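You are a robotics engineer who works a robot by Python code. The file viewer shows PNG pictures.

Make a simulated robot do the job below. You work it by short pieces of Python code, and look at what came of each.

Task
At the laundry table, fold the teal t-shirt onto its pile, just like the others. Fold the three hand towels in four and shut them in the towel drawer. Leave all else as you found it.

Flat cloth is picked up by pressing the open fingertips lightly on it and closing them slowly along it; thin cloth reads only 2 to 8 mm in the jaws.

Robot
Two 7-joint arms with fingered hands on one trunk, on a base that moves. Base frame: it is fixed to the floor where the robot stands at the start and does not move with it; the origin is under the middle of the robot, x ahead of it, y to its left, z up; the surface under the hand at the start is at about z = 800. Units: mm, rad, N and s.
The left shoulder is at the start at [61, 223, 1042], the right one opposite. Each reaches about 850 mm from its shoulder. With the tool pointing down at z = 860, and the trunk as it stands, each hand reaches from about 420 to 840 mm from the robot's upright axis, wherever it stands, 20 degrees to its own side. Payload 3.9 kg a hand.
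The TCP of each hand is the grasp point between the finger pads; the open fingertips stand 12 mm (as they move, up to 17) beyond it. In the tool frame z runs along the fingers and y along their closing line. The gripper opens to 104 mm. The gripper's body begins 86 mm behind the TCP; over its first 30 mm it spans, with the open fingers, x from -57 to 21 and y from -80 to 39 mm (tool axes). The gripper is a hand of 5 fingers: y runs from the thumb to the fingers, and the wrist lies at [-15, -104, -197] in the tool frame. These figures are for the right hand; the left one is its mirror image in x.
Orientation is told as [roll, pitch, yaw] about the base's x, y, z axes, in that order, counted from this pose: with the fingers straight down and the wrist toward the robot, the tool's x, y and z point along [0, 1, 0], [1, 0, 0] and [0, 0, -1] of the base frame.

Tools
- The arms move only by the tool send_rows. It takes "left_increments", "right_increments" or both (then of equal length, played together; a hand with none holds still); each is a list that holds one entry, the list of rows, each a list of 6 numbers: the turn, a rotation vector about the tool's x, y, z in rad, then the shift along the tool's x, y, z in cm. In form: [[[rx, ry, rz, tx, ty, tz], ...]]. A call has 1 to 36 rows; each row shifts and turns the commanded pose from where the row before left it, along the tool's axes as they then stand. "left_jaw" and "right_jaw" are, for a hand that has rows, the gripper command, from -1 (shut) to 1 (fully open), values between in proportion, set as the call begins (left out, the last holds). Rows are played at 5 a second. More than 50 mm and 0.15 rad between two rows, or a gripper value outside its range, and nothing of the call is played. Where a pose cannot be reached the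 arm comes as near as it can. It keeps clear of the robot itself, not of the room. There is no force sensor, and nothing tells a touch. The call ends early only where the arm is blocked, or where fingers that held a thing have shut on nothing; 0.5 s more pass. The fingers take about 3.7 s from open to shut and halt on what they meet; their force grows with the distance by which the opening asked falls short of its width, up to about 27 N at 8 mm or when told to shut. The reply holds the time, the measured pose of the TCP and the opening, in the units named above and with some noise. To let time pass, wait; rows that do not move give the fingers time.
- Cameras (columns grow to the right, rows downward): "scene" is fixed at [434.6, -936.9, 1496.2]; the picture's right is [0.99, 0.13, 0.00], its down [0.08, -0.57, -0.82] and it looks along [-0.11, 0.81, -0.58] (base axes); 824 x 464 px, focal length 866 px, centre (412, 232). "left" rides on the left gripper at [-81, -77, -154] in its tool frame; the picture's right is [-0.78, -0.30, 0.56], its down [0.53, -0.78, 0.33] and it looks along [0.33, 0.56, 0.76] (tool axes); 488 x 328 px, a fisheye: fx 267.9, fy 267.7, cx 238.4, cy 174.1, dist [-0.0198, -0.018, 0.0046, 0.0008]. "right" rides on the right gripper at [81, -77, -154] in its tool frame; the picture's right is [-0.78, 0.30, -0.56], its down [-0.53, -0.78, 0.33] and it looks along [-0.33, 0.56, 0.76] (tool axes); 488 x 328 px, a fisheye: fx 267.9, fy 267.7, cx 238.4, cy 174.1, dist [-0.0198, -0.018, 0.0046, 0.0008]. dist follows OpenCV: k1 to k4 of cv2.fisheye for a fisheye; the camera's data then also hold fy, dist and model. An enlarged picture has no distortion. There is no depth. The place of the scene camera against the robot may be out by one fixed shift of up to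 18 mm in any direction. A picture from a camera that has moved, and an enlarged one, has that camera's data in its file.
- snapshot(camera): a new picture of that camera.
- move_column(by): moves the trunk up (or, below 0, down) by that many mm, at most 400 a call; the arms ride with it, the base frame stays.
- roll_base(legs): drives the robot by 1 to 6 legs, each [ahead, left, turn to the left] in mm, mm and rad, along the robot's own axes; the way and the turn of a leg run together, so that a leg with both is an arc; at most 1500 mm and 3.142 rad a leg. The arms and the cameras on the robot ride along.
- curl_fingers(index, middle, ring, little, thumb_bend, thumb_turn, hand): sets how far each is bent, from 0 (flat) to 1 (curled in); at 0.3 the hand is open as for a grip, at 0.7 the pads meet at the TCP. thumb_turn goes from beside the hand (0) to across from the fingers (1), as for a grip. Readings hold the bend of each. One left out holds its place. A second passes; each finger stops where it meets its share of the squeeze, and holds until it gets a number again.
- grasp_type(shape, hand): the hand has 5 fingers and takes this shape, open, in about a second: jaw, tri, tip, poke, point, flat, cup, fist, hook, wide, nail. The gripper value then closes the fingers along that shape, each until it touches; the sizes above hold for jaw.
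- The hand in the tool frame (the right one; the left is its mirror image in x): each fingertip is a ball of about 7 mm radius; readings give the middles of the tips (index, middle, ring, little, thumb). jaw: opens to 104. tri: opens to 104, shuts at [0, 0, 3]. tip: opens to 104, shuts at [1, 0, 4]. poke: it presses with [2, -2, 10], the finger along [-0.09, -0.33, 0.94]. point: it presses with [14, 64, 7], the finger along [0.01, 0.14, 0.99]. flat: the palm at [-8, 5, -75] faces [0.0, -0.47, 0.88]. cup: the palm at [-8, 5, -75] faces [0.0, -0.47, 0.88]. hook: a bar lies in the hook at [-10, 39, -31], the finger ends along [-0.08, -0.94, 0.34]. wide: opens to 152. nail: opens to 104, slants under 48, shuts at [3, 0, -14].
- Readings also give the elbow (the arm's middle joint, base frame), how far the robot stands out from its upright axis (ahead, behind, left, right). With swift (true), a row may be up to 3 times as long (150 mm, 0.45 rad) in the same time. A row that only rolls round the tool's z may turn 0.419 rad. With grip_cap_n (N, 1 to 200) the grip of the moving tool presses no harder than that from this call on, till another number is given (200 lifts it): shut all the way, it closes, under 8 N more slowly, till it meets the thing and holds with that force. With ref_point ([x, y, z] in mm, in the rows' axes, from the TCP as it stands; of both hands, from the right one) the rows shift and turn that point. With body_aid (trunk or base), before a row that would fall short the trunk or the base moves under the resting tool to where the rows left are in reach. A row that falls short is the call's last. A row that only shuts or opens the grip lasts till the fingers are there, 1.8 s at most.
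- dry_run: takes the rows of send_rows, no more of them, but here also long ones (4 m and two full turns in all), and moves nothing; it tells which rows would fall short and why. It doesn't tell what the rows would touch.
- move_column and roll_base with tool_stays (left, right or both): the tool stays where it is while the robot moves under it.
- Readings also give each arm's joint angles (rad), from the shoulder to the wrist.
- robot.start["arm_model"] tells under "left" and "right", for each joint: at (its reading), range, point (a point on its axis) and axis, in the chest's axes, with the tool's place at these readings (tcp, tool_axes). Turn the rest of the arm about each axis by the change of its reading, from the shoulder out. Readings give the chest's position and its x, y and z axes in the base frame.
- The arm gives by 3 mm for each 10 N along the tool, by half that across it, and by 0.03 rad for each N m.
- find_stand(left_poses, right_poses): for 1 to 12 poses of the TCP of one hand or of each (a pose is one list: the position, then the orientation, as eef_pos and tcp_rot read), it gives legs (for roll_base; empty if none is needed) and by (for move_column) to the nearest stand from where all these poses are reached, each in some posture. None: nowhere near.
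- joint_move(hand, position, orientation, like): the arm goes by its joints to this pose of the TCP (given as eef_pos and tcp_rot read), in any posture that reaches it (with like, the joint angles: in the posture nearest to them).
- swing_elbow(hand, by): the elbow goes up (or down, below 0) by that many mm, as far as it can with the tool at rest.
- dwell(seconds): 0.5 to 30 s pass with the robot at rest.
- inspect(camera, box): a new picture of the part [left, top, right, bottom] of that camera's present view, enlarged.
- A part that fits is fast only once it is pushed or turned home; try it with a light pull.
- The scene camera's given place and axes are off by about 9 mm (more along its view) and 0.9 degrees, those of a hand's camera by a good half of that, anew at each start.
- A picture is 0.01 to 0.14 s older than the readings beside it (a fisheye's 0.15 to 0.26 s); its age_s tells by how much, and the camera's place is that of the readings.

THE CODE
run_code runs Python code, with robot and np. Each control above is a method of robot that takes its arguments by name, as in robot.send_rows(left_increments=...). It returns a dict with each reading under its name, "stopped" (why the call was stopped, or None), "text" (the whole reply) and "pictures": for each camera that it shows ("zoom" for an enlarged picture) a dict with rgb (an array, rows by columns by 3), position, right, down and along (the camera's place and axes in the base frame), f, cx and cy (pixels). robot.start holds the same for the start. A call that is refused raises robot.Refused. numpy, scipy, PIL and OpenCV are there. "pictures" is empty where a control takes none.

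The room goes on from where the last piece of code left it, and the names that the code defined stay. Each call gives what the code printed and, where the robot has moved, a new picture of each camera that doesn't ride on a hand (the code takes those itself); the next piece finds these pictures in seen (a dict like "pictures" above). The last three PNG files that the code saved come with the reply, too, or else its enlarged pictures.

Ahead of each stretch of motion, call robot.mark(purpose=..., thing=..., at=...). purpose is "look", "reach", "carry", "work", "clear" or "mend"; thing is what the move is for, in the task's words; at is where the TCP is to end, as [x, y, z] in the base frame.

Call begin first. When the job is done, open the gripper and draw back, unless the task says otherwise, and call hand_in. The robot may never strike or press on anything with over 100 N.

Request:
begin()

```text
The code runs in /workdir/runs/start0.
clock: 0.0
left_eef_pos: [533.7, 97.3, 987.4]
left_tcp_rot: [0.0, 0.002, 0.0]
left_gripper_width: 103.7
left_shape: jaw
left_bend: [0.3, 0.3, 0.3, 0.3, 0.3, 0.97]
left_fingertips: [[-6.5, 57.8, 2.6], [10.6, 58.8, 4.2], [27.7, 60.0, -0.1], [43.0, 56.9, -18.8], [-0.6, -59.2, 1.7]]
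left_joint angles: [1.855, 0.571, -1.234, 1.861, 1.145, -1.716, 1.182]
left_elbow: [345.0, 384.0, 1079.0]
right_eef_pos: [431.3, -315.1, 936.4]
right_tcp_rot: [0.002, 0.002, 0.0]
right_gripper_width: 103.7
right_shape: jaw
right_bend: [0.3, 0.3, 0.3, 0.3, 0.3, 0.97]
right_fingertips: [[6.5, 57.8, 3.4], [-10.6, 59.0, 3.2], [-28.4, 59.3, -0.3], [-42.7, 57.0, -19.2], [-0.3, -59.0, 1.9]]
right_joint angles: [0.155, 2.276, 0.026, 2.281, 1.557, -0.66, 0.979]
right_elbow: [86.0, -472.0, 1254.0]
trunk travel left (down, up): [-167.0, 224.0]
robot x, y, heading: [-1.3, 0.6, 0.001]
stands out: [610.0, 430.0, 450.0, 550.0]
chest position: [23.2, -0.9, 1048.5]
chest axes: [[0.9838, 0.0002, -0.1795], [0.0, 1.0, 0.0008], [0.1795, -0.0008, 0.9838]]
at 0 s; pictures: scene
```

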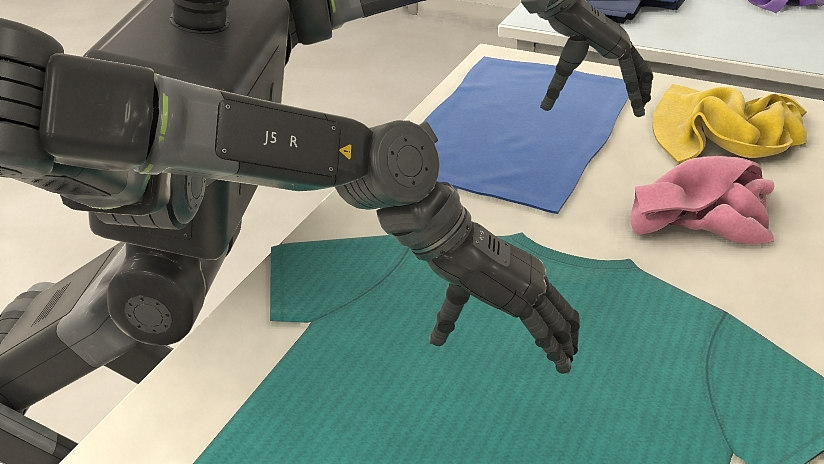

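```python
from PIL import Image
import json
print(robot.start.keys())
print(json.dumps(robot.start['arm_model'],default=str))
def save(p,name,s=1):
    im=Image.fromarray(np.asarray(p['rgb']).astype('uint8'))
    if s!=1: im=im.resize((int(im.width*s),int(im.height*s)),Image.LANCZOS)
    im.save(name)
L=robot.snapshot(camera='left'); R=robot.snapshot(camera='right')
print(L.keys(), L['text'])
for k,v in L['pictures']['left'].items():
    if k!='rgb': print(k,v)
save(L['pictures']['left'],'l.png',2); save(R['pictures']['right'],'r.png',2)
print([m for m in dir(robot) if not m.startswith('_')])
```

```text
dict_keys(['stopped', 'text', 'clock', 'left_eef_pos', 'left_tcp_rot', 'left_gripper_width', 'left_shape', 'left_bend', 'left_fingertips', 'left_joint angles', 'left_elbow', 'right_eef_pos', 'right_tcp_rot', 'right_gripper_width', 'right_shape', 'right_bend', 'right_fingertips', 'right_joint angles', 'right_elbow', 'trunk travel left (down, up)', 'robot x, y, heading', 'stands out', 'chest position', 'chest axes', 'pictures', 'arm_model'])
{"left": {"at": [1.85546, 0.5709, -1.2336, 1.86087, 1.14546, -1.71548, 1.18229], "range": [[-1.15192, 2.96706], [-0.40143, 2.56563], [-2.56563, 2.56563], [0.03491, 2.51327], [-2.86234, 2.86234], [-2.00713, 2.00713], [-3.00197, 3.00197]], "point": [[38.4, 154.4, 0.3], [38.4, 223.9, 0.2], [117.8, 277.1, 23.5], [310.8, 385.1, 87.1], [342.9, 302.4, 130.6], [373.4, 114.2, 207.7], [413.8, 114.2, 170.4]], "axis": [[-0.0002, -1.0, 0.0008], [-0.2822, 0.0008, 0.9594], [-0.8073, -0.5405, -0.237], [0.4378, -0.2792, -0.8546], [-0.1483, 0.9151, -0.3749], [-0.627, -0.3802, -0.6799], [-0.7354, 0.0009, 0.6777]], "slides": [false, false, false, false, false, false, false], "tcp": [511.5, 99.0, 32.4], "tool_axes": [[-0.0004, 1.0, -0.0017], [0.9838, 0.0007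, 0.1794], [0.1794, -0.0016, -0.9838]]}, "right": {"at": [0.15446, 2.27521, 0.02688, 2.2808, 1.55701, -0.66043, 0.97983], "range": [[-1.15192, 2.96706], [-0.40143, 2.56563], [-2.56563, 2.56563], [0.03491, 2.51327], [-2.86234, 2.86234], [-2.00713, 2.00713], [-3.00197, 3.00197]], "point": [[38.4, -152.7, 0.5], [38.3, -222.2, 0.6], [28.5, -297.0, 63.5], [25.0, -471.3, 213.9], [114.9, -433.3, 198.4], [281.9, -328.5, 139.9], [322.4, -328.5, 102.6]], "axis": [[-0.0002, -1.0, 0.0008], [-0.9879, 0.0, -0.1553], [-0.1007, -0.7614, 0.6404], [-0.1447, 0.648, 0.7478], [0.8121, 0.5095, -0.2844], [0.5632, -0.5572, 0.6102], [0.7349, 0.0001, -0.6782]], "slides": [false, false, false, false, false, false, false], "tcp": [420.0, -313.5, -35.5], "tool_axes": [[0.0, 1.0, 0.0001], [0.9839, 0.0, 0.1787], [0.1787, 0.0001, -0.9839]]}}
dict_keys(['stopped', 'text', 'taken', 'pictures']) taken
position [ 456.9   15.8 1143.5]
right [-0.2974 -0.7762 -0.5561]
down [-0.7776  0.5348 -0.3306]
along [ 0.554   0.334  -0.7626]
f 267.9
cx 238.4
cy 174.1
fy 267.7
dist [-0.0198 -0.018   0.0046  0.0008]
model fisheye
age_s 0.196
['Refused', 'start']
at 0 s; pictures: l.png, r.png
```

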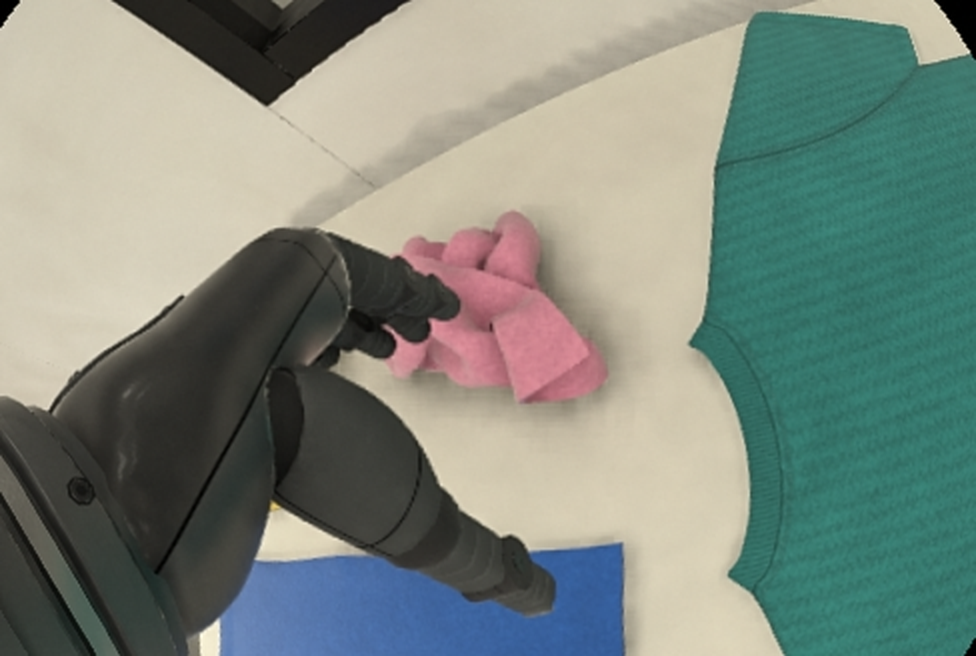

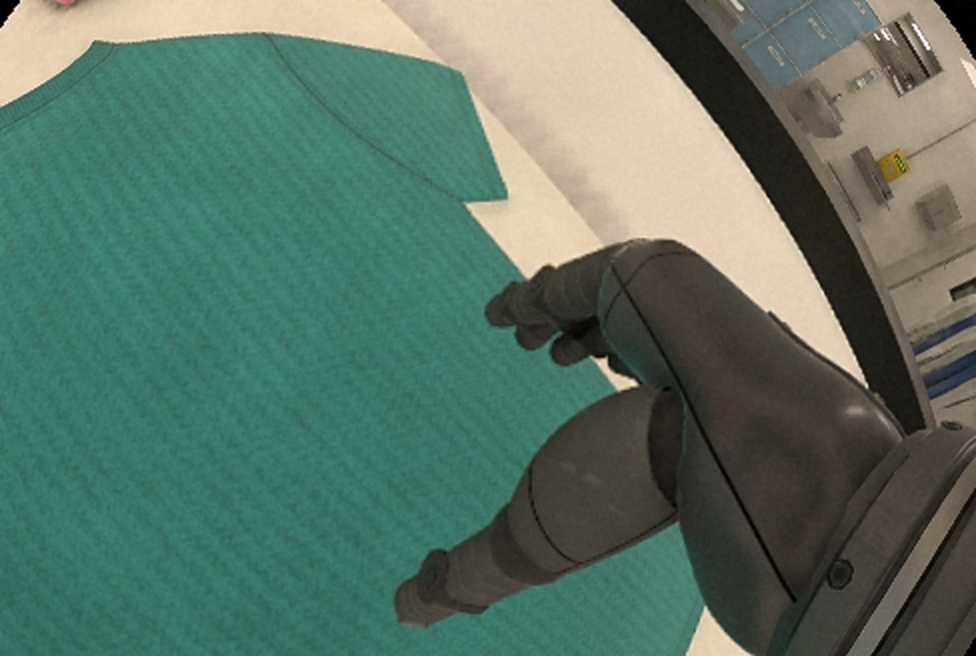

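```python
S=robot.snapshot(camera='scene')['pictures']['scene']
for k,v in S.items():
    if k!='rgb': print(k,v)
save(S,'s.png',2)
z=robot.inspect(camera='scene',box=[480,0,824,130])['pictures']['zoom']
print(z['rgb'].shape,{k:v for k,v in z.items() if k!='rgb'})
save(z,'z1.png')
z=robot.inspect(camera='scene',box=[590,60,824,260])['pictures']['zoom']
save(z,'z2.png')
```

```text
position [ 434.6 -936.9 1496.2]
right [0.9915 0.1303 0.    ]
down [ 0.0755 -0.5744 -0.8151]
along [-0.1062  0.8082 -0.5793]
f 865.8
cx 412.0
cy 232.0
age_s 0.105
(464, 824, 3) {'position': array([ 434.6, -936.9, 1496.2]), 'right': array([0.9915, 0.1303, 0.    ]), 'down': array([ 0.0755, -0.5744, -0.8151]), 'along': array([-0.1062,  0.8082, -0.5793]), 'f': 2074.0, 'cx': -162.9, 'cy': 555.7, 'age_s': 0.105}
at 0 s; pictures: s.png, z1.png, z2.png
```

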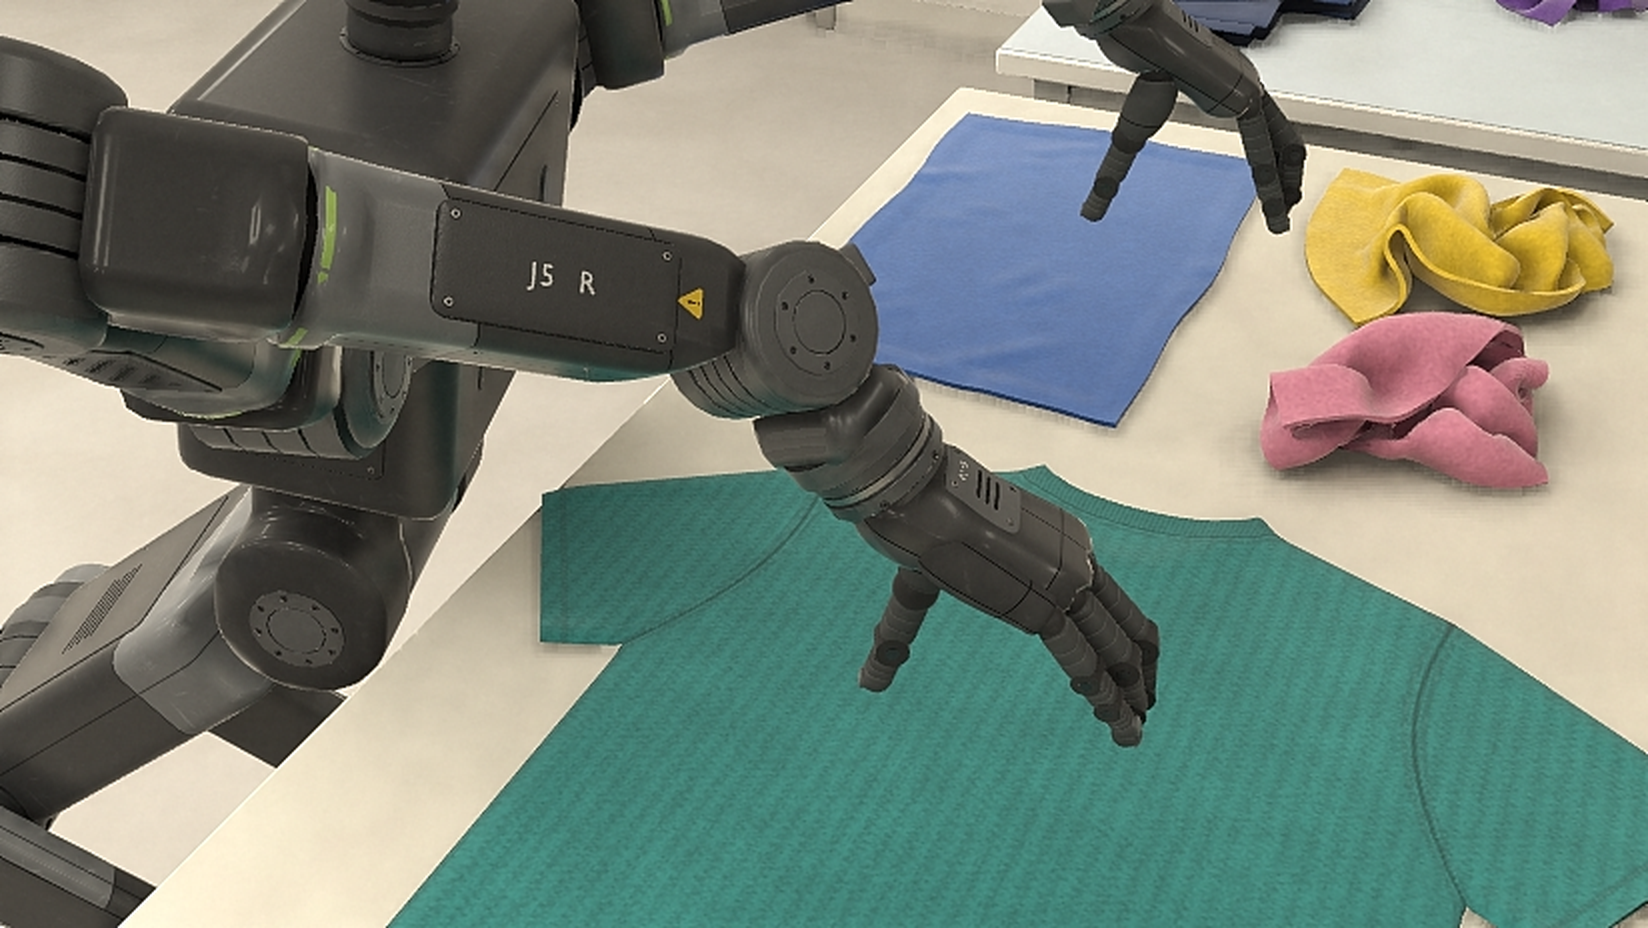

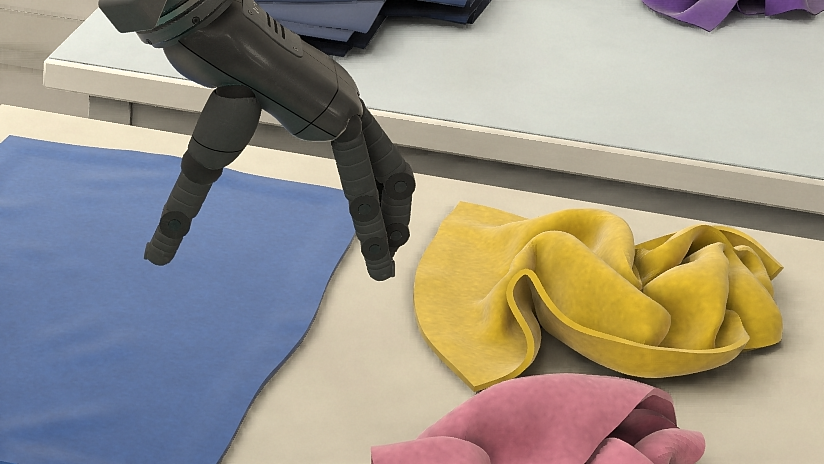

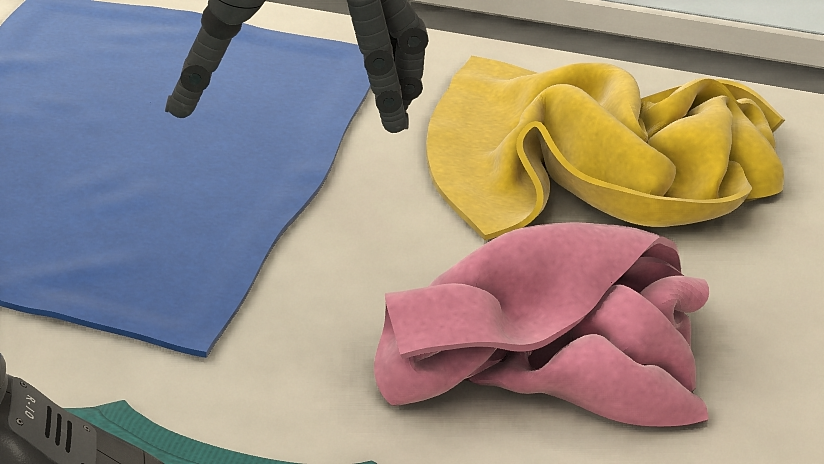

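```python
import cv2
from scipy.spatial.transform import Rotation as Rot
from PIL import ImageDraw
def project(p,P):
    P=np.asarray(P,float); d=P-np.asarray(p['position'])
    x=d@np.asarray(p['right']); y=d@np.asarray(p['down']); z=d@np.asarray(p['along'])
    if p.get('model')=='fisheye':
        r=np.hypot(x,y); th=np.arctan2(r,z); k=p['dist']
        td=th*(1+k[0]*th**2+k[1]*th**4+k[2]*th**6+k[3]*th**8)
        s=td/np.maximum(r,1e-9)
        u=p['f']*x*s+p['cx']; v=p['fy']*y*s+p['cy']
        u=np.where(th<1.45,u,-1e4)
    else:
        u=p['f']*x/z+p['cx']; v=p.get('fy',p['f'])*y/z+p['cy']
        u=np.where(z>0,u,-1e4)
    return np.stack([u,v],-1)
def ray(p,u,v):
    x=(u-p['cx'])/p['f']; y=(v-p['cy'])/p.get('fy',p['f'])
    if p.get('model')=='fisheye':
        td=np.hypot(x,y); th=td; k=p['dist']
        for _ in range(30):
            th=td/(1+k[0]*th**2+k[1]*th**4+k[2]*th**6+k[3]*th**8)
        s=np.sin(th)/max(td,1e-9); d=np.array([x*s,y*s,np.cos(th)])
    else: d=np.array([x,y,1.])
    D=d[0]*np.asarray(p['right'])+d[1]*np.asarray(p['down'])+d[2]*np.asarray(p['along'])
    return D/np.linalg.norm(D)
def hit(p,u,v,z=800):
    D=ray(p,u,v); o=np.asarray(p['position']); return o+D*(z-o[2])/D[2]
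def tri(*obs):
    A=np.zeros((3,3)); b=np.zeros(3)
    for p,u,v in obs:
        D=ray(p,u,v); M=np.eye(3)-np.outer(D,D); A+=M; b+=M@np.asarray(p['position'])
    X=np.linalg.solve(A,b)
    return X,[round(float(np.linalg.norm(np.cross(ray(p,u,v),X-p['position']))),1) for p,u,v in obs]
def ortho(p,xr,yr,z=800,s=1.0,grid=100,name=None,marks=None):
    # picture: up = +x, left = +y
    H=int((xr[1]-xr[0])*s); W=int((yr[1]-yr[0])*s)
    X=xr[1]-(np.arange(H)+.5)/s; Y=yr[1]-(np.arange(W)+.5)/s
    XX,YY=np.meshgrid(X,Y,indexing='ij')
    uv=project(p,np.stack([XX,YY,np.full_like(XX,z)],-1)).astype('float32')
    im=cv2.remap(np.asarray(p['rgb']).astype('uint8'),uv[...,0],uv[...,1],cv2.INTER_CUBIC)
    if grid is None: return im
    I=Image.fromarray(im); d=ImageDraw.Draw(I,'RGBA')
    for x in range(int(np.ceil(xr[0]/grid)*grid),int(xr[1])+1,grid):
        r=(xr[1]-x)*s; d.line([0,r,W,r],fill=(255,255,255,70)); d.text((2,r-11),str(x),fill=(255,0,0,255))
    for y in range(int(np.ceil(yr[0]/grid)*grid),int(yr[1])+1,grid):
        c=(yr[1]-y)*s; d.line([c,0,c,H],fill=(255,255,255,70)); d.text((c+2,2),str(y),fill=(255,0,0,255))
    for m in (marks or []):
        r=(xr[1]-m[0])*s; c=(yr[1]-m[1])*s; d.ellipse([c-3,r-3,c+3,r+3],outline=(255,0,0,255))
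    if name: I.save(name)
    return I
L0=L['pictures']['left']; R0=R['pictures']['right']; S0=S
ortho(S0,(0,1100),(-900,800),s=0.8,name='o1.png')
ortho(L0,(0,1100),(-900,800),s=0.8,name='o2.png')
ortho(R0,(0,1100),(-900,800),s=0.8,name='o3.png')
```

```text
at 0 s; pictures: o1.png, o2.png, o3.png
```

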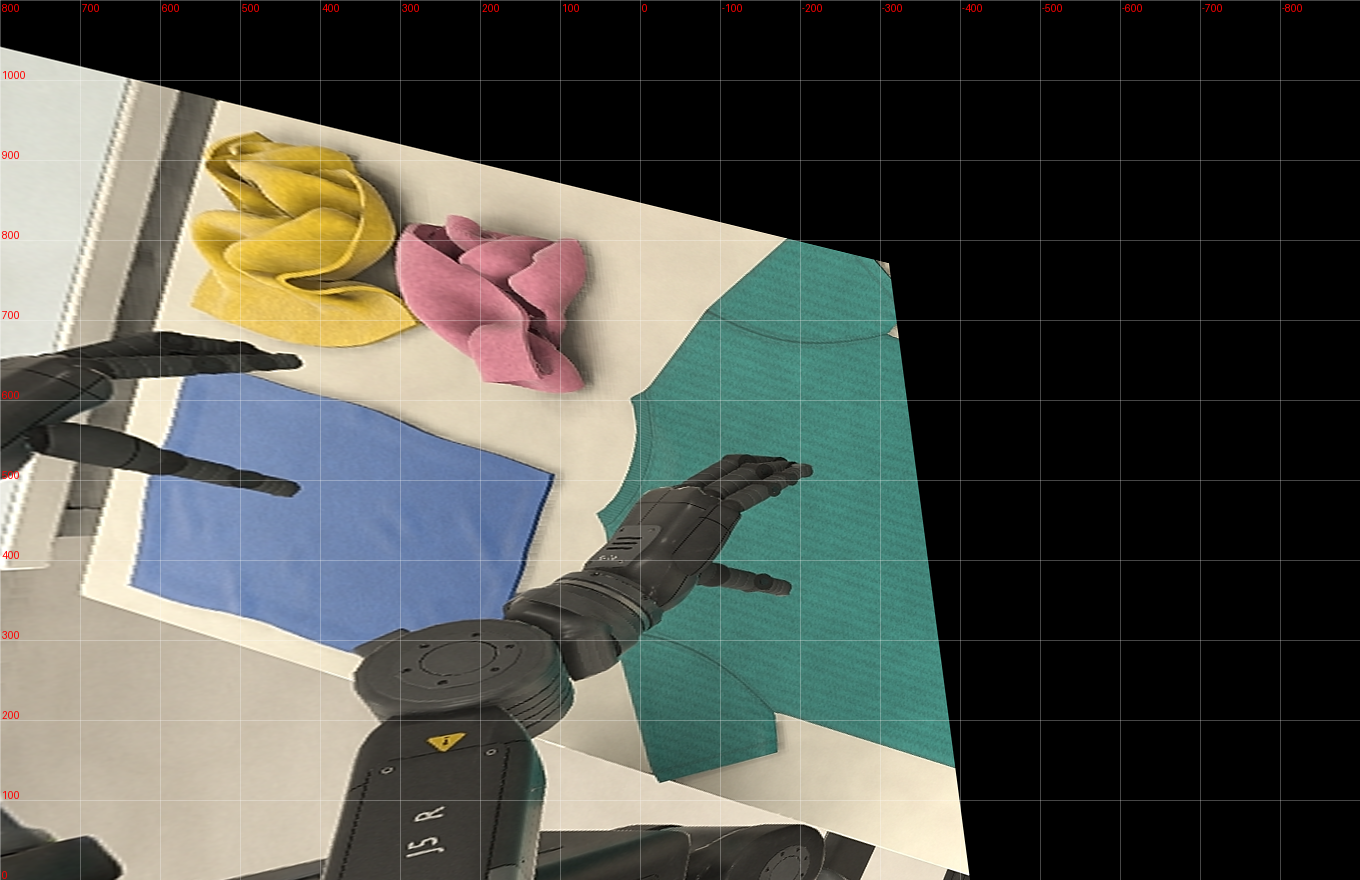

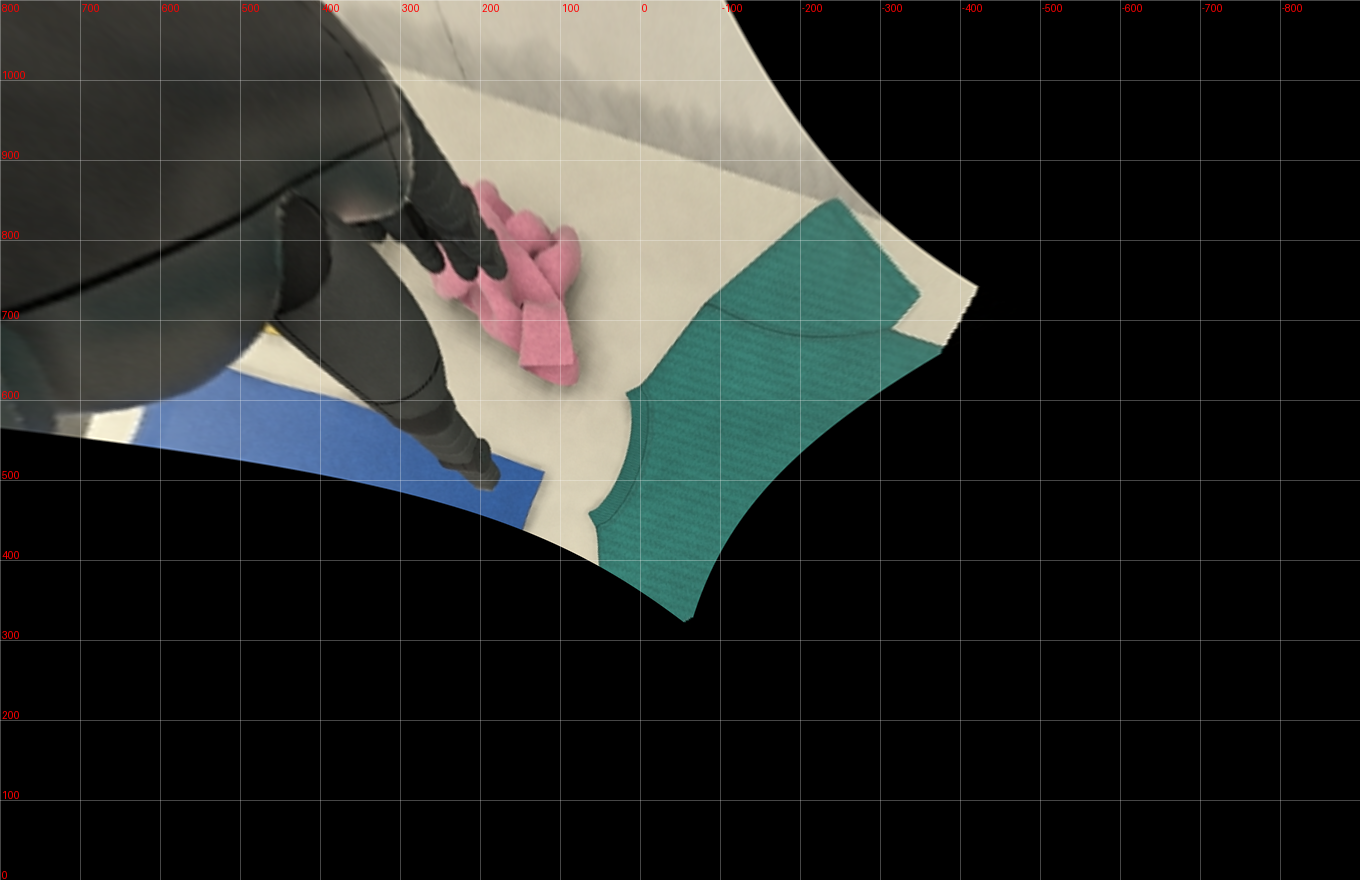

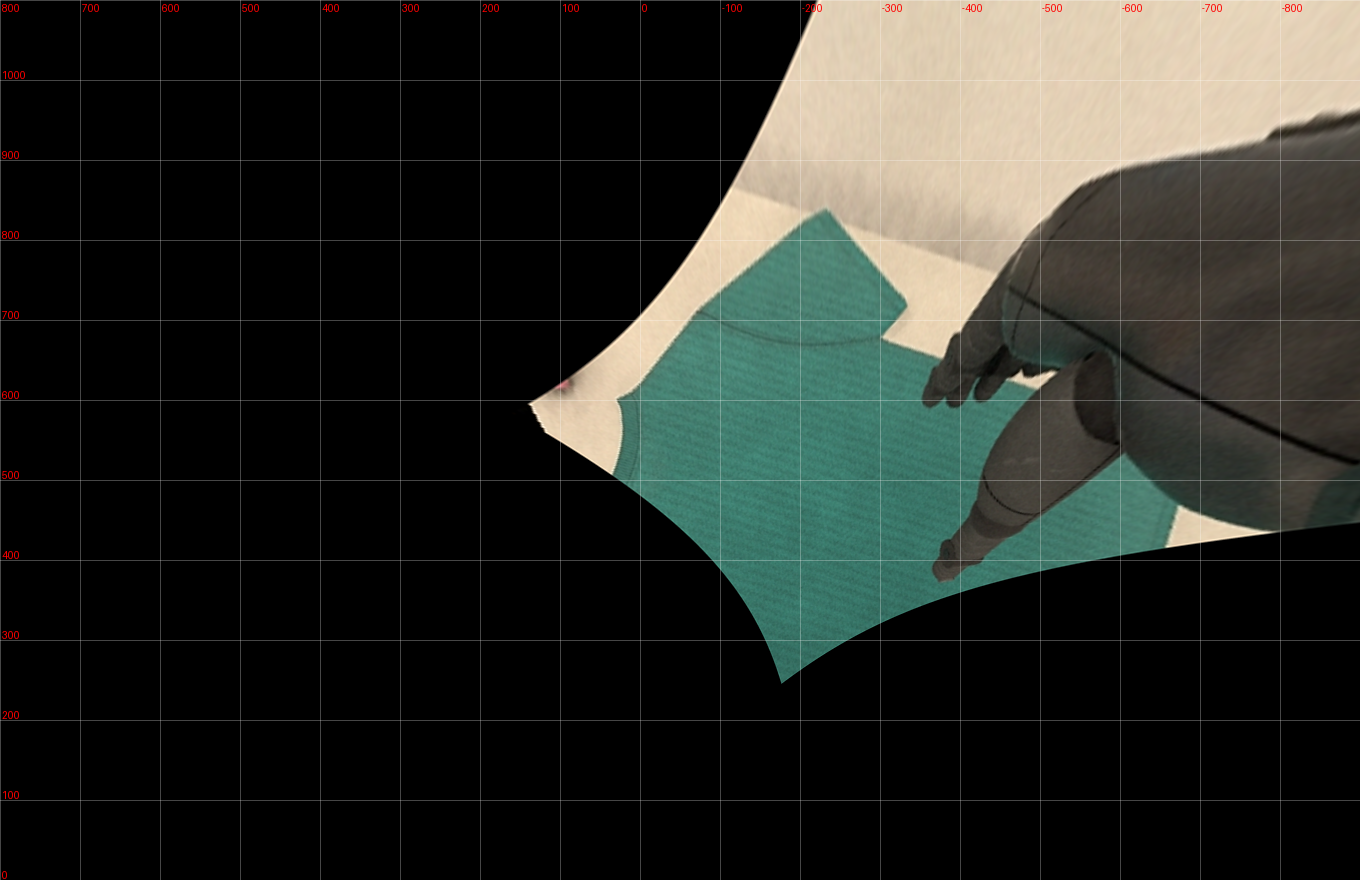

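```python
from scipy.spatial.transform import Slerp
RZ=np.array([[0,1,0],[1,0,0],[0,0,-1.]]).T
def rpy2R(r): return Rot.from_euler('xyz',r).as_matrix()@RZ
def R2rpy(R): return Rot.from_matrix(R@RZ.T).as_euler('xyz')
st=dict(robot.start)
cmd={h:(np.array(st[h+'_eef_pos'],float),rpy2R(st[h+'_tcp_rot'])) for h in('left','right')}
def upd(r):
    global st
    st.update({k:v for k,v in r.items() if k not in('pictures',)})
    return r
def meas(h): return np.array(st[h+'_eef_pos'],float),rpy2R(st[h+'_tcp_rot'])
def sync(h=None):
    for k in ([h] if h else ['left','right']): cmd[k]=meas(k)
def rows_from(p0,R0_,poses):
    rows=[]
    for p,R_ in poses:
        rv=Rot.from_matrix(R0_.T@R_).as_rotvec(); t=R0_.T@(p-p0)/10
        rows.append([float(x) for x in (*rv,*t)]); p0,R0_=p,R_
    return rows
def seg(a,b,n):
    sl=Slerp([0,1],Rot.from_matrix([a[1],b[1]]))
    return [(a[0]+(np.asarray(b[0],float)-a[0])*t,sl(t).as_matrix()) for t in np.arange(1,n+1)/n]
def need(a,b,step,rstep):
    return max(1,int(np.ceil(max(np.linalg.norm(np.asarray(b[0])-a[0])/step,Rot.from_matrix(a[1].T@b[1]).magnitude()/rstep)-1e-6)))
def plan(left=None,right=None,step=45,rstep=0.13):
    # left/right: lists of (pos,R) of equal length; step may be a list per waypoint
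    W={h:[(np.asarray(p,float),R_) for p,R_ in w] for h,w in(('left',left),('right',right)) if w is not None}
    n=len(next(iter(W.values()))); cur={h:cmd[h] for h in W}; out={h:[] for h in W}
    for i in range(n):
        s=step[i] if isinstance(step,(list,tuple)) else step
        k=max(need(cur[h],W[h][i],s,rstep) for h in W)
        for h in W: out[h]+=seg(cur[h],W[h][i],k); cur[h]=W[h][i]
    return out
def brief(r):
    for h in('left','right'):
        print(h,'pos',r[h+'_eef_pos'],'rot',r[h+'_tcp_rot'],'w',r[h+'_gripper_width'],'err',np.round(np.array(r[h+'_eef_pos'])-cmd[h][0],1),'elb',r[h+'_elbow'])
    print('stopped:',r['stopped'],'t',r['clock'],'base',r['robot x, y, heading'],'chest',r['chest position'])
def play(P,lj=None,rj=None,quiet=False,**kw):
    n=len(next(iter(P.values()))); i=0; r=None
    while i<n:
        a={}
        for h in P:
            a[h+'_increments']=[rows_from(*cmd[h],P[h][i:i+36])]
        if i==0:
            if lj is not None: a['left_jaw']=lj
            if rj is not None: a['right_jaw']=rj
        r=upd(robot.send_rows(**a,**kw))
        for h in P: cmd[h]=P[h][min(i+36,n)-1]
        if r['stopped']:
            print('STOP',r['text']); 
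            for h in P: sync(h)
            break
        i+=36
    if not quiet: brief(r)
    return r
def go(left=None,right=None,step=45,rstep=0.13,**kw): return play(plan(left,right,step,rstep),**kw)
def dry(left=None,right=None,step=45,rstep=0.13):
    P=plan(left,right,step,rstep); n=len(next(iter(P.values())))
    if n>36:
        idx=np.unique(np.round(np.linspace(0,n-1,36)).astype(int)); P={h:[P[h][i] for i in idx] for h in P}
    r=robot.dry_run(**{h+'_increments':[rows_from(*cmd[h],P[h])] for h in P}); print(n,'rows:',r['text']); return r
CAM={'left':dict(pos=np.array([-81,-77,-154.]),along=np.array([.33,.56,.76]),right=np.array([-.78,-.30,.56]),down=np.array([.53,-.78,.33])),
     'right':dict(pos=np.array([81,-77,-154.]),along=np.array([-.33,.56,.76]),right=np.array([-.78,.30,-.56]),down=np.array([-.53,-.78,.33]))}
def vcam(h,p,R_):
    b=L0 if h=='left' else R0; c=dict(b); c['position']=np.asarray(p)+R_@CAM[h]['pos']
    for k in('along','right','down'): c[k]=R_@CAM[h][k]
    return c
Rl=rpy2R([0,-0.35,1.05]); pl=[480,480,1220]
c=vcam('left',pl,Rl); print(c['position'],c['along'])
for P_ in([550,900,800],[900,850,800],[650,1300,800],[1000,1300,800],[400,900,400],[750,400,800],[300,1300,500]): print(P_,project(c,P_).round())
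Rr=rpy2R([0,0.15,-0.3]); pr=[300,-420,1230]
c=vcam('right',pr,Rr); print(c['position'],c['along'])
for P_ in([600,-620,800],[130,-500,800],[460,50,800],[830,-230,800],[130,-20,800],[500,-1000,800]): print(P_,project(c,P_).round())
dry(left=[(pl,Rl)],right=[(pr,Rr)]);
```

```text
[ 487.99625477  331.14917114 1338.2602666 ] [ 0.10516512  0.84655784 -0.52190049]
[550, 900, 800] [277. 211.]
[900, 850, 800] [354. 126.]
[650, 1300, 800] [236. 155.]
[1000, 1300, 800] [285.  97.]
[400, 900, 400] [307. 289.]
[750, 400, 800] [474. 219.]
[300, 1300, 500] [229. 250.]
[ 273.18784672 -326.91914934 1393.7774822 ] [ 0.32295901 -0.44533096 -0.83515137]
[600, -620, 800] [236. 136.]
[130, -500, 800] [162. 310.]
[460, 50, 800] [-15. 110.]
[830, -230, 800] [130.  26.]
[130, -20, 800] [-31. 256.]
[500, -1000, 800] [328. 200.]
11 rows: every row is in reach
left fingertips at the last pose, as now bent (base frame): [[511.0, 526.0, 1238.0], [497.0, 536.0, 1237.0], [482.0, 544.0, 1241.0], [465.0, 543.0, 1258.0], [451.0, 433.0, 1198.0]]
right fingertips at the last pose, as now bent (base frame): [[355.0, -430.0, 1220.0], [351.0, -447.0, 1219.0], [346.0, -463.0, 1223.0], [342.0, -478.0, 1242.0], [243.0, -402.0, 1238.0]]
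at 0 s; pictures: scene
```

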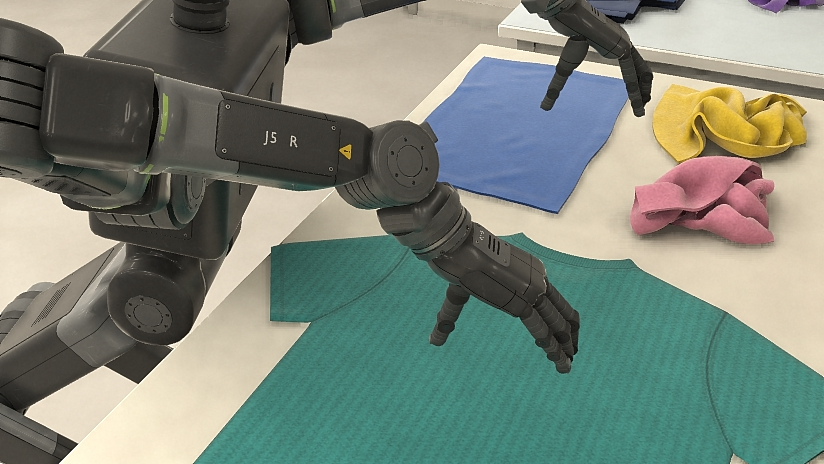

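```python
Rl=rpy2R([0,-0.3,1.25]); pl=[480,500,1220]
Rr=rpy2R([0,0.2,-0.1]); pr=[300,-470,1230]
dry(left=[(pl,Rl)],right=[(pr,Rr)])
robot.mark(purpose='look',thing='pile of t-shirts, towel drawer and the hem of the teal t-shirt',at=pl)
go(left=[(pl,Rl)],right=[(pr,Rr)])
def snap(c): return robot.snapshot(camera=c)['pictures'][c]
import time; time.sleep(0.4)
L1=snap('left'); R1=snap('right'); save(L1,'l.png',2); save(R1,'r.png',2)
```

```text
11 rows: every row is in reach
left fingertips at the last pose, as now bent (base frame): [[502.0, 553.0, 1235.0], [486.0, 559.0, 1234.0], [470.0, 564.0, 1238.0], [453.0, 561.0, 1256.0], [461.0, 448.0, 1201.0]]
right fingertips at the last pose, as now bent (base frame): [[355.0, -468.0, 1217.0], [354.0, -485.0, 1216.0], [354.0, -502.0, 1220.0], [354.0, -517.0, 1239.0], [241.0, -463.0, 1241.0]]
left pos [478.0, 501.1, 1220.2] rot [-0.003, -0.3, 1.251] w 103.7 err [-2.   1.1  0.2] elb [180.0, 471.0, 1222.0]
right pos [298.7, -468.8, 1231.1] rot [0.002, 0.201, -0.094] w 103.7 err [-1.3  1.2  1.1] elb [-11.0, -449.0, 1269.0]
stopped: None t 2.8 base [-1.3, 0.6, 0.001] chest [21.9, -0.1, 1048.8]
at 3 s; pictures: scene, l.png, r.png
```

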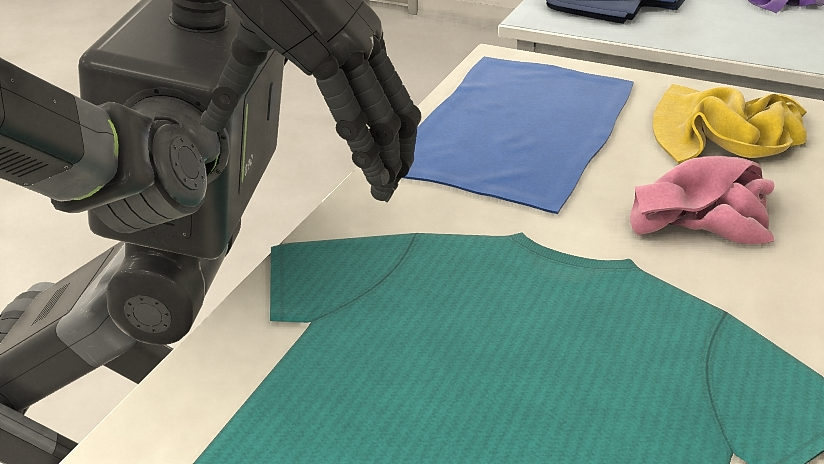

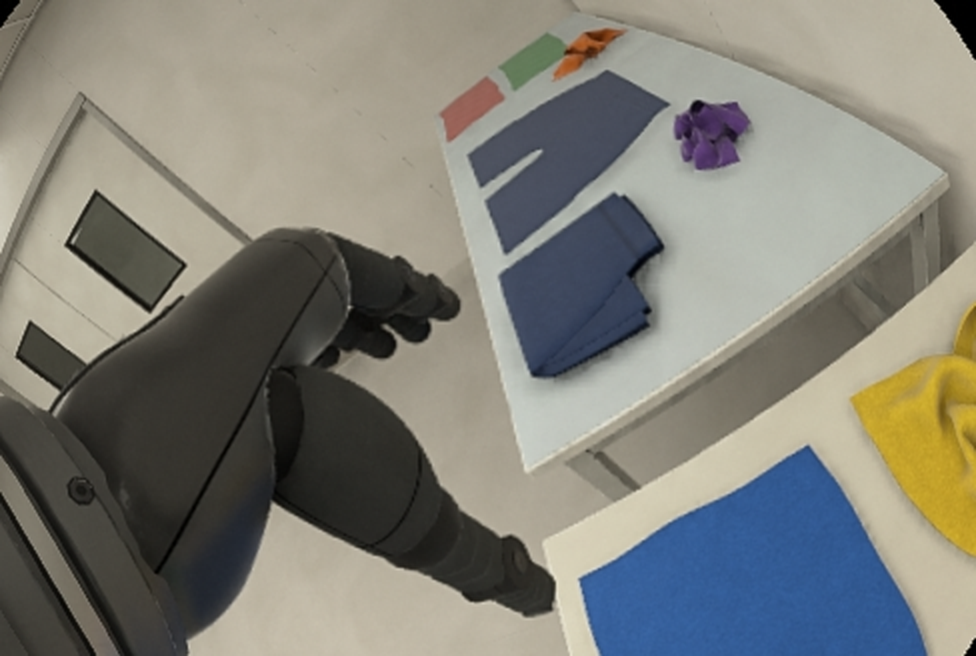

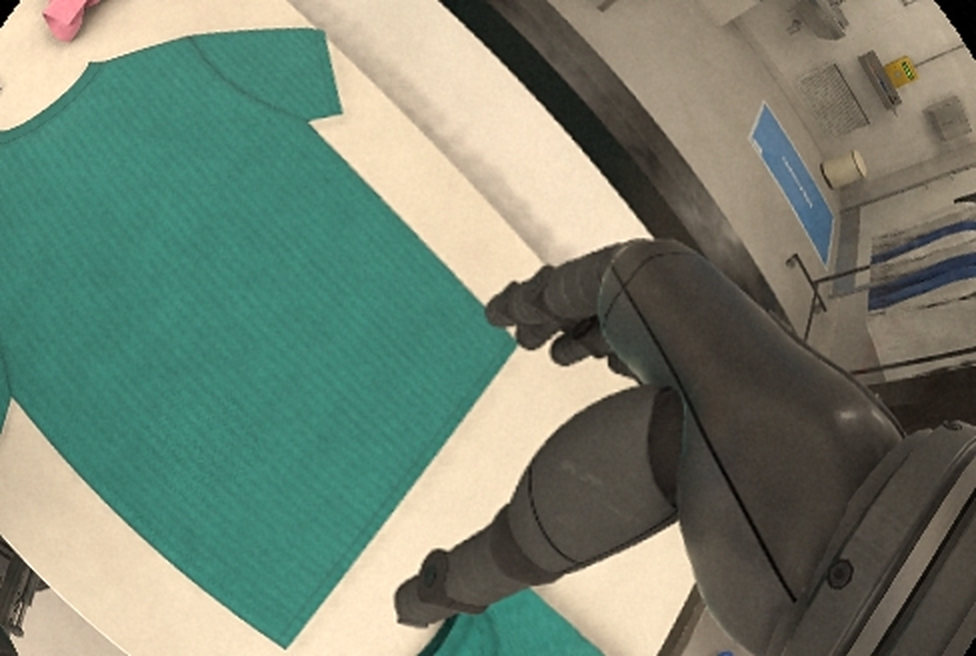

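```python
S1=snap('scene')
ortho(R1,(-300,1100),(-1500,300),s=0.8,name='o3.png')
ortho(S1,(0,1100),(-500,800),s=1,name='o1.png')
z=robot.inspect(camera='right',box=[150,230,420,328])['pictures']['zoom']; save(z,'z1.png',2)
```

```text
at 3 s; pictures: o3.png, o1.png, z1.png
```

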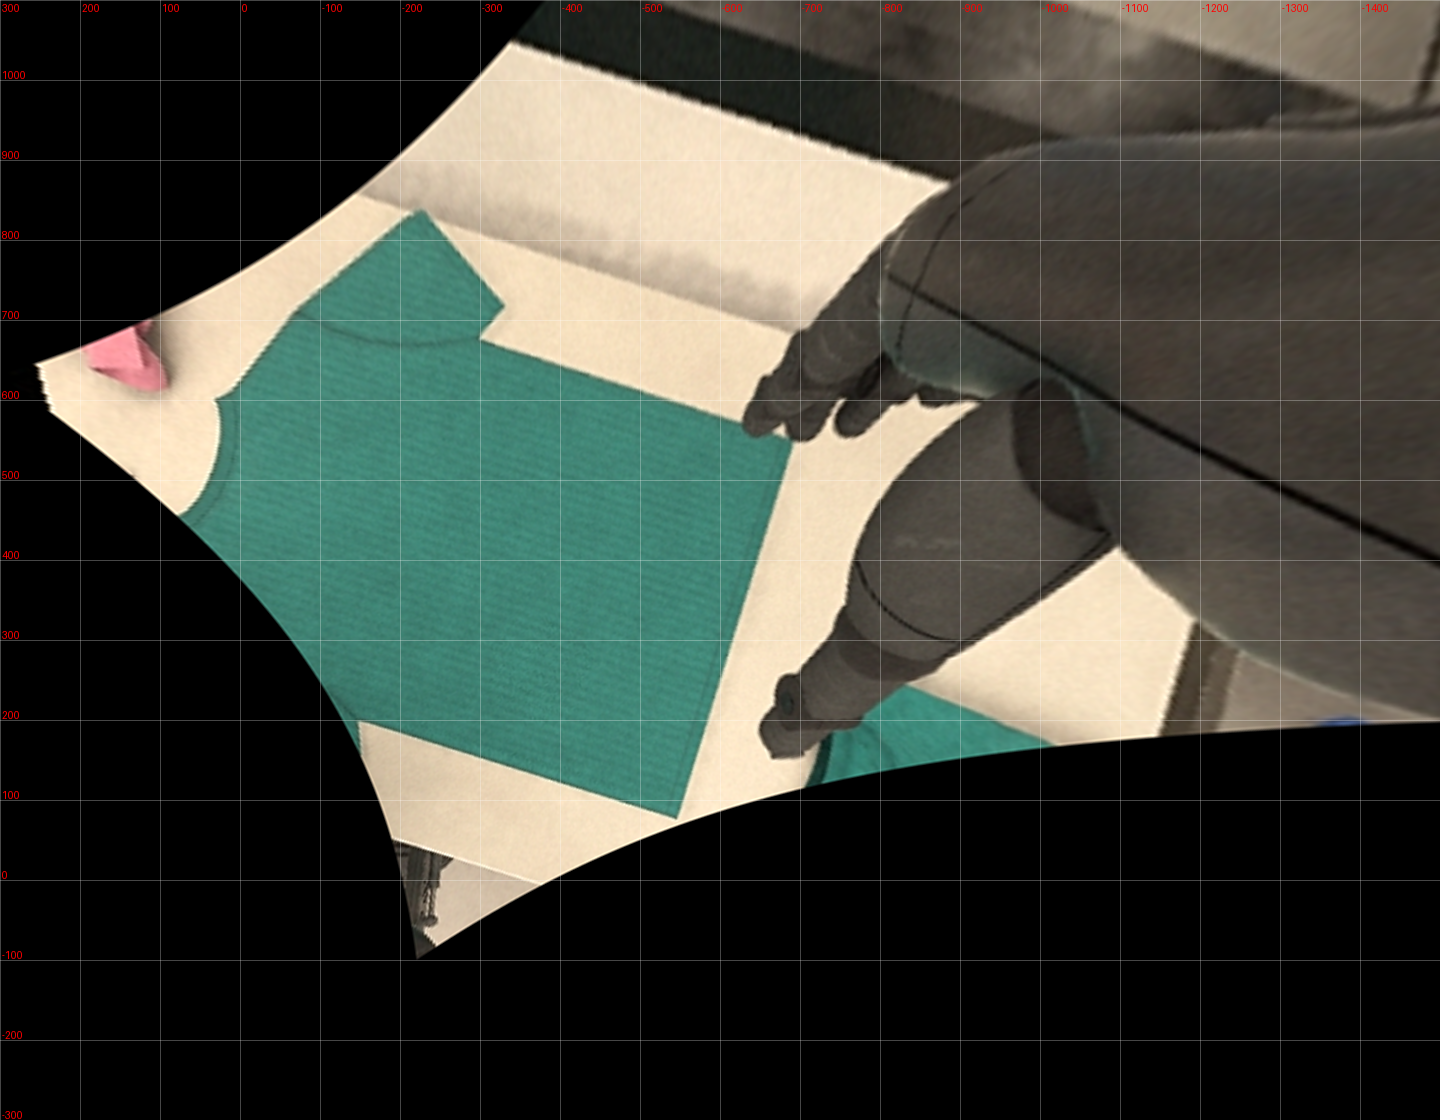

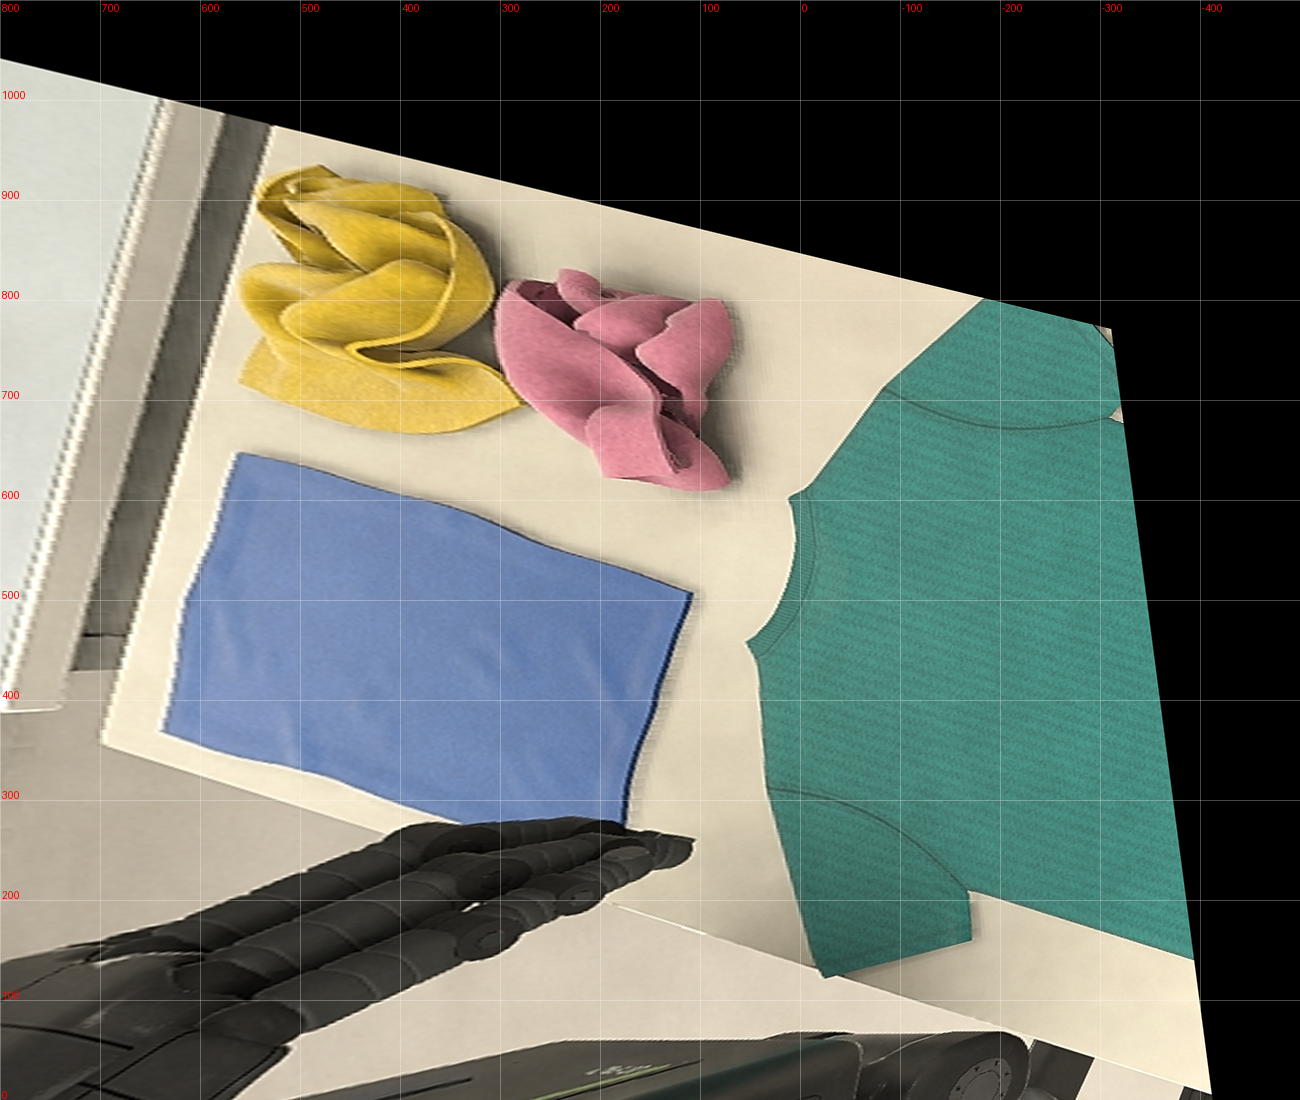

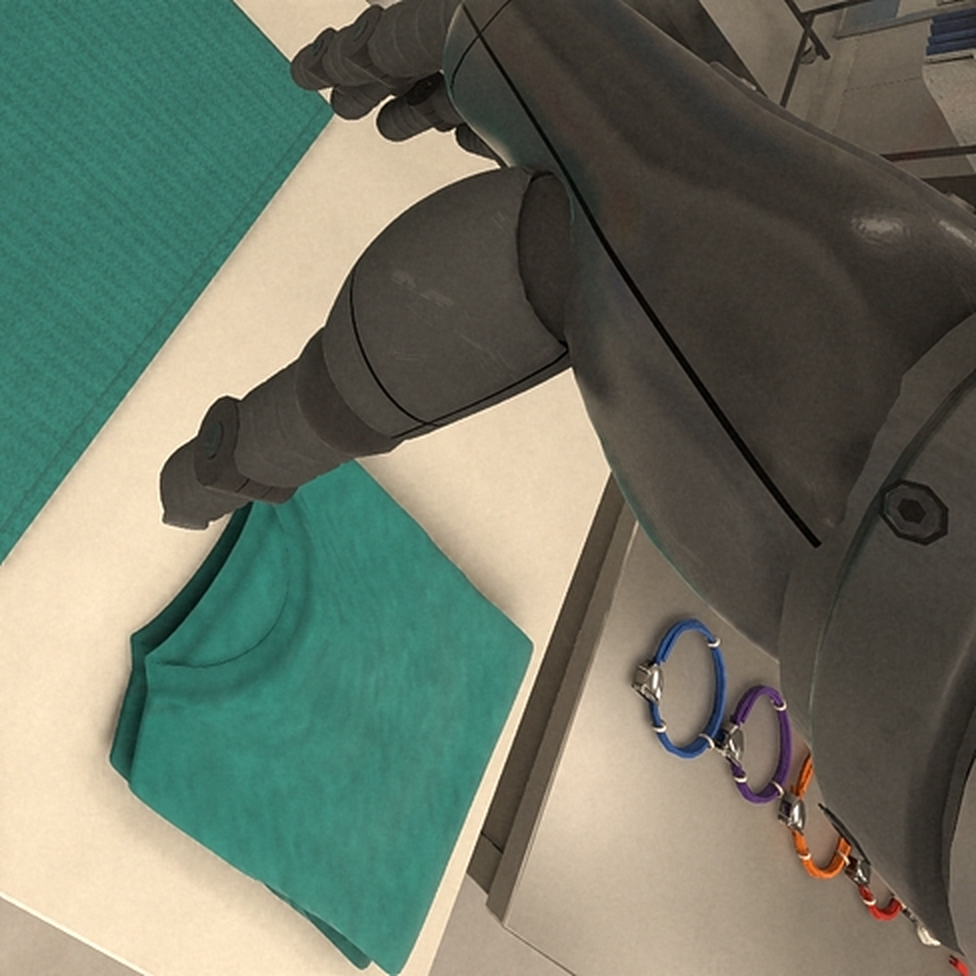

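```python
def insp(c,box): return robot.inspect(camera=c,box=box)['pictures']['zoom']
Zp=z
print({k:v for k,v in z.items() if k!='rgb'}, z['rgb'].shape)
TH=np.radians(-17.2)
U=np.array([np.cos(TH),np.sin(TH),0]); V=np.array([-np.sin(TH),np.cos(TH),0])
def T(u,v,z=800): return U*u+V*v+np.array([0,0,z])
def toT(P): P=np.asarray(P,float); return np.array([P@U,P@V,P[2]])
def orthoT(p,ur,vr,z=800,s=1.0,grid=100,name=None,marks=None):
    q=dict(p); M=np.array([U,V,[0,0,1]])
    for k in('position','right','down','along'): q[k]=M@np.asarray(p[k])
    return ortho(q,ur,vr,z,s,grid,name,marks)
orthoT(Zp,(50,700),(-1300,-500),z=830,s=1.5,grid=50,name='o1.png')
z2=insp('right',[0,200,200,328]); save(z2,'z2.png',2)
z3=insp('left',[150,220,420,328]); save(z3,'z3.png',2)
```

```text
{'position': array([ 262.7, -382.6, 1396.3]), 'right': array([ 0.3261, -0.8117,  0.4846]), 'down': array([-0.8743, -0.4539, -0.1721]), 'along': array([ 0.3596, -0.3677, -0.8576]), 'f': 353.3, 'cx': 139.5, 'cy': 58.2, 'age_s': 0.158} (488, 488, 3)
at 3 s; pictures: o1.png, z2.png, z3.png
```

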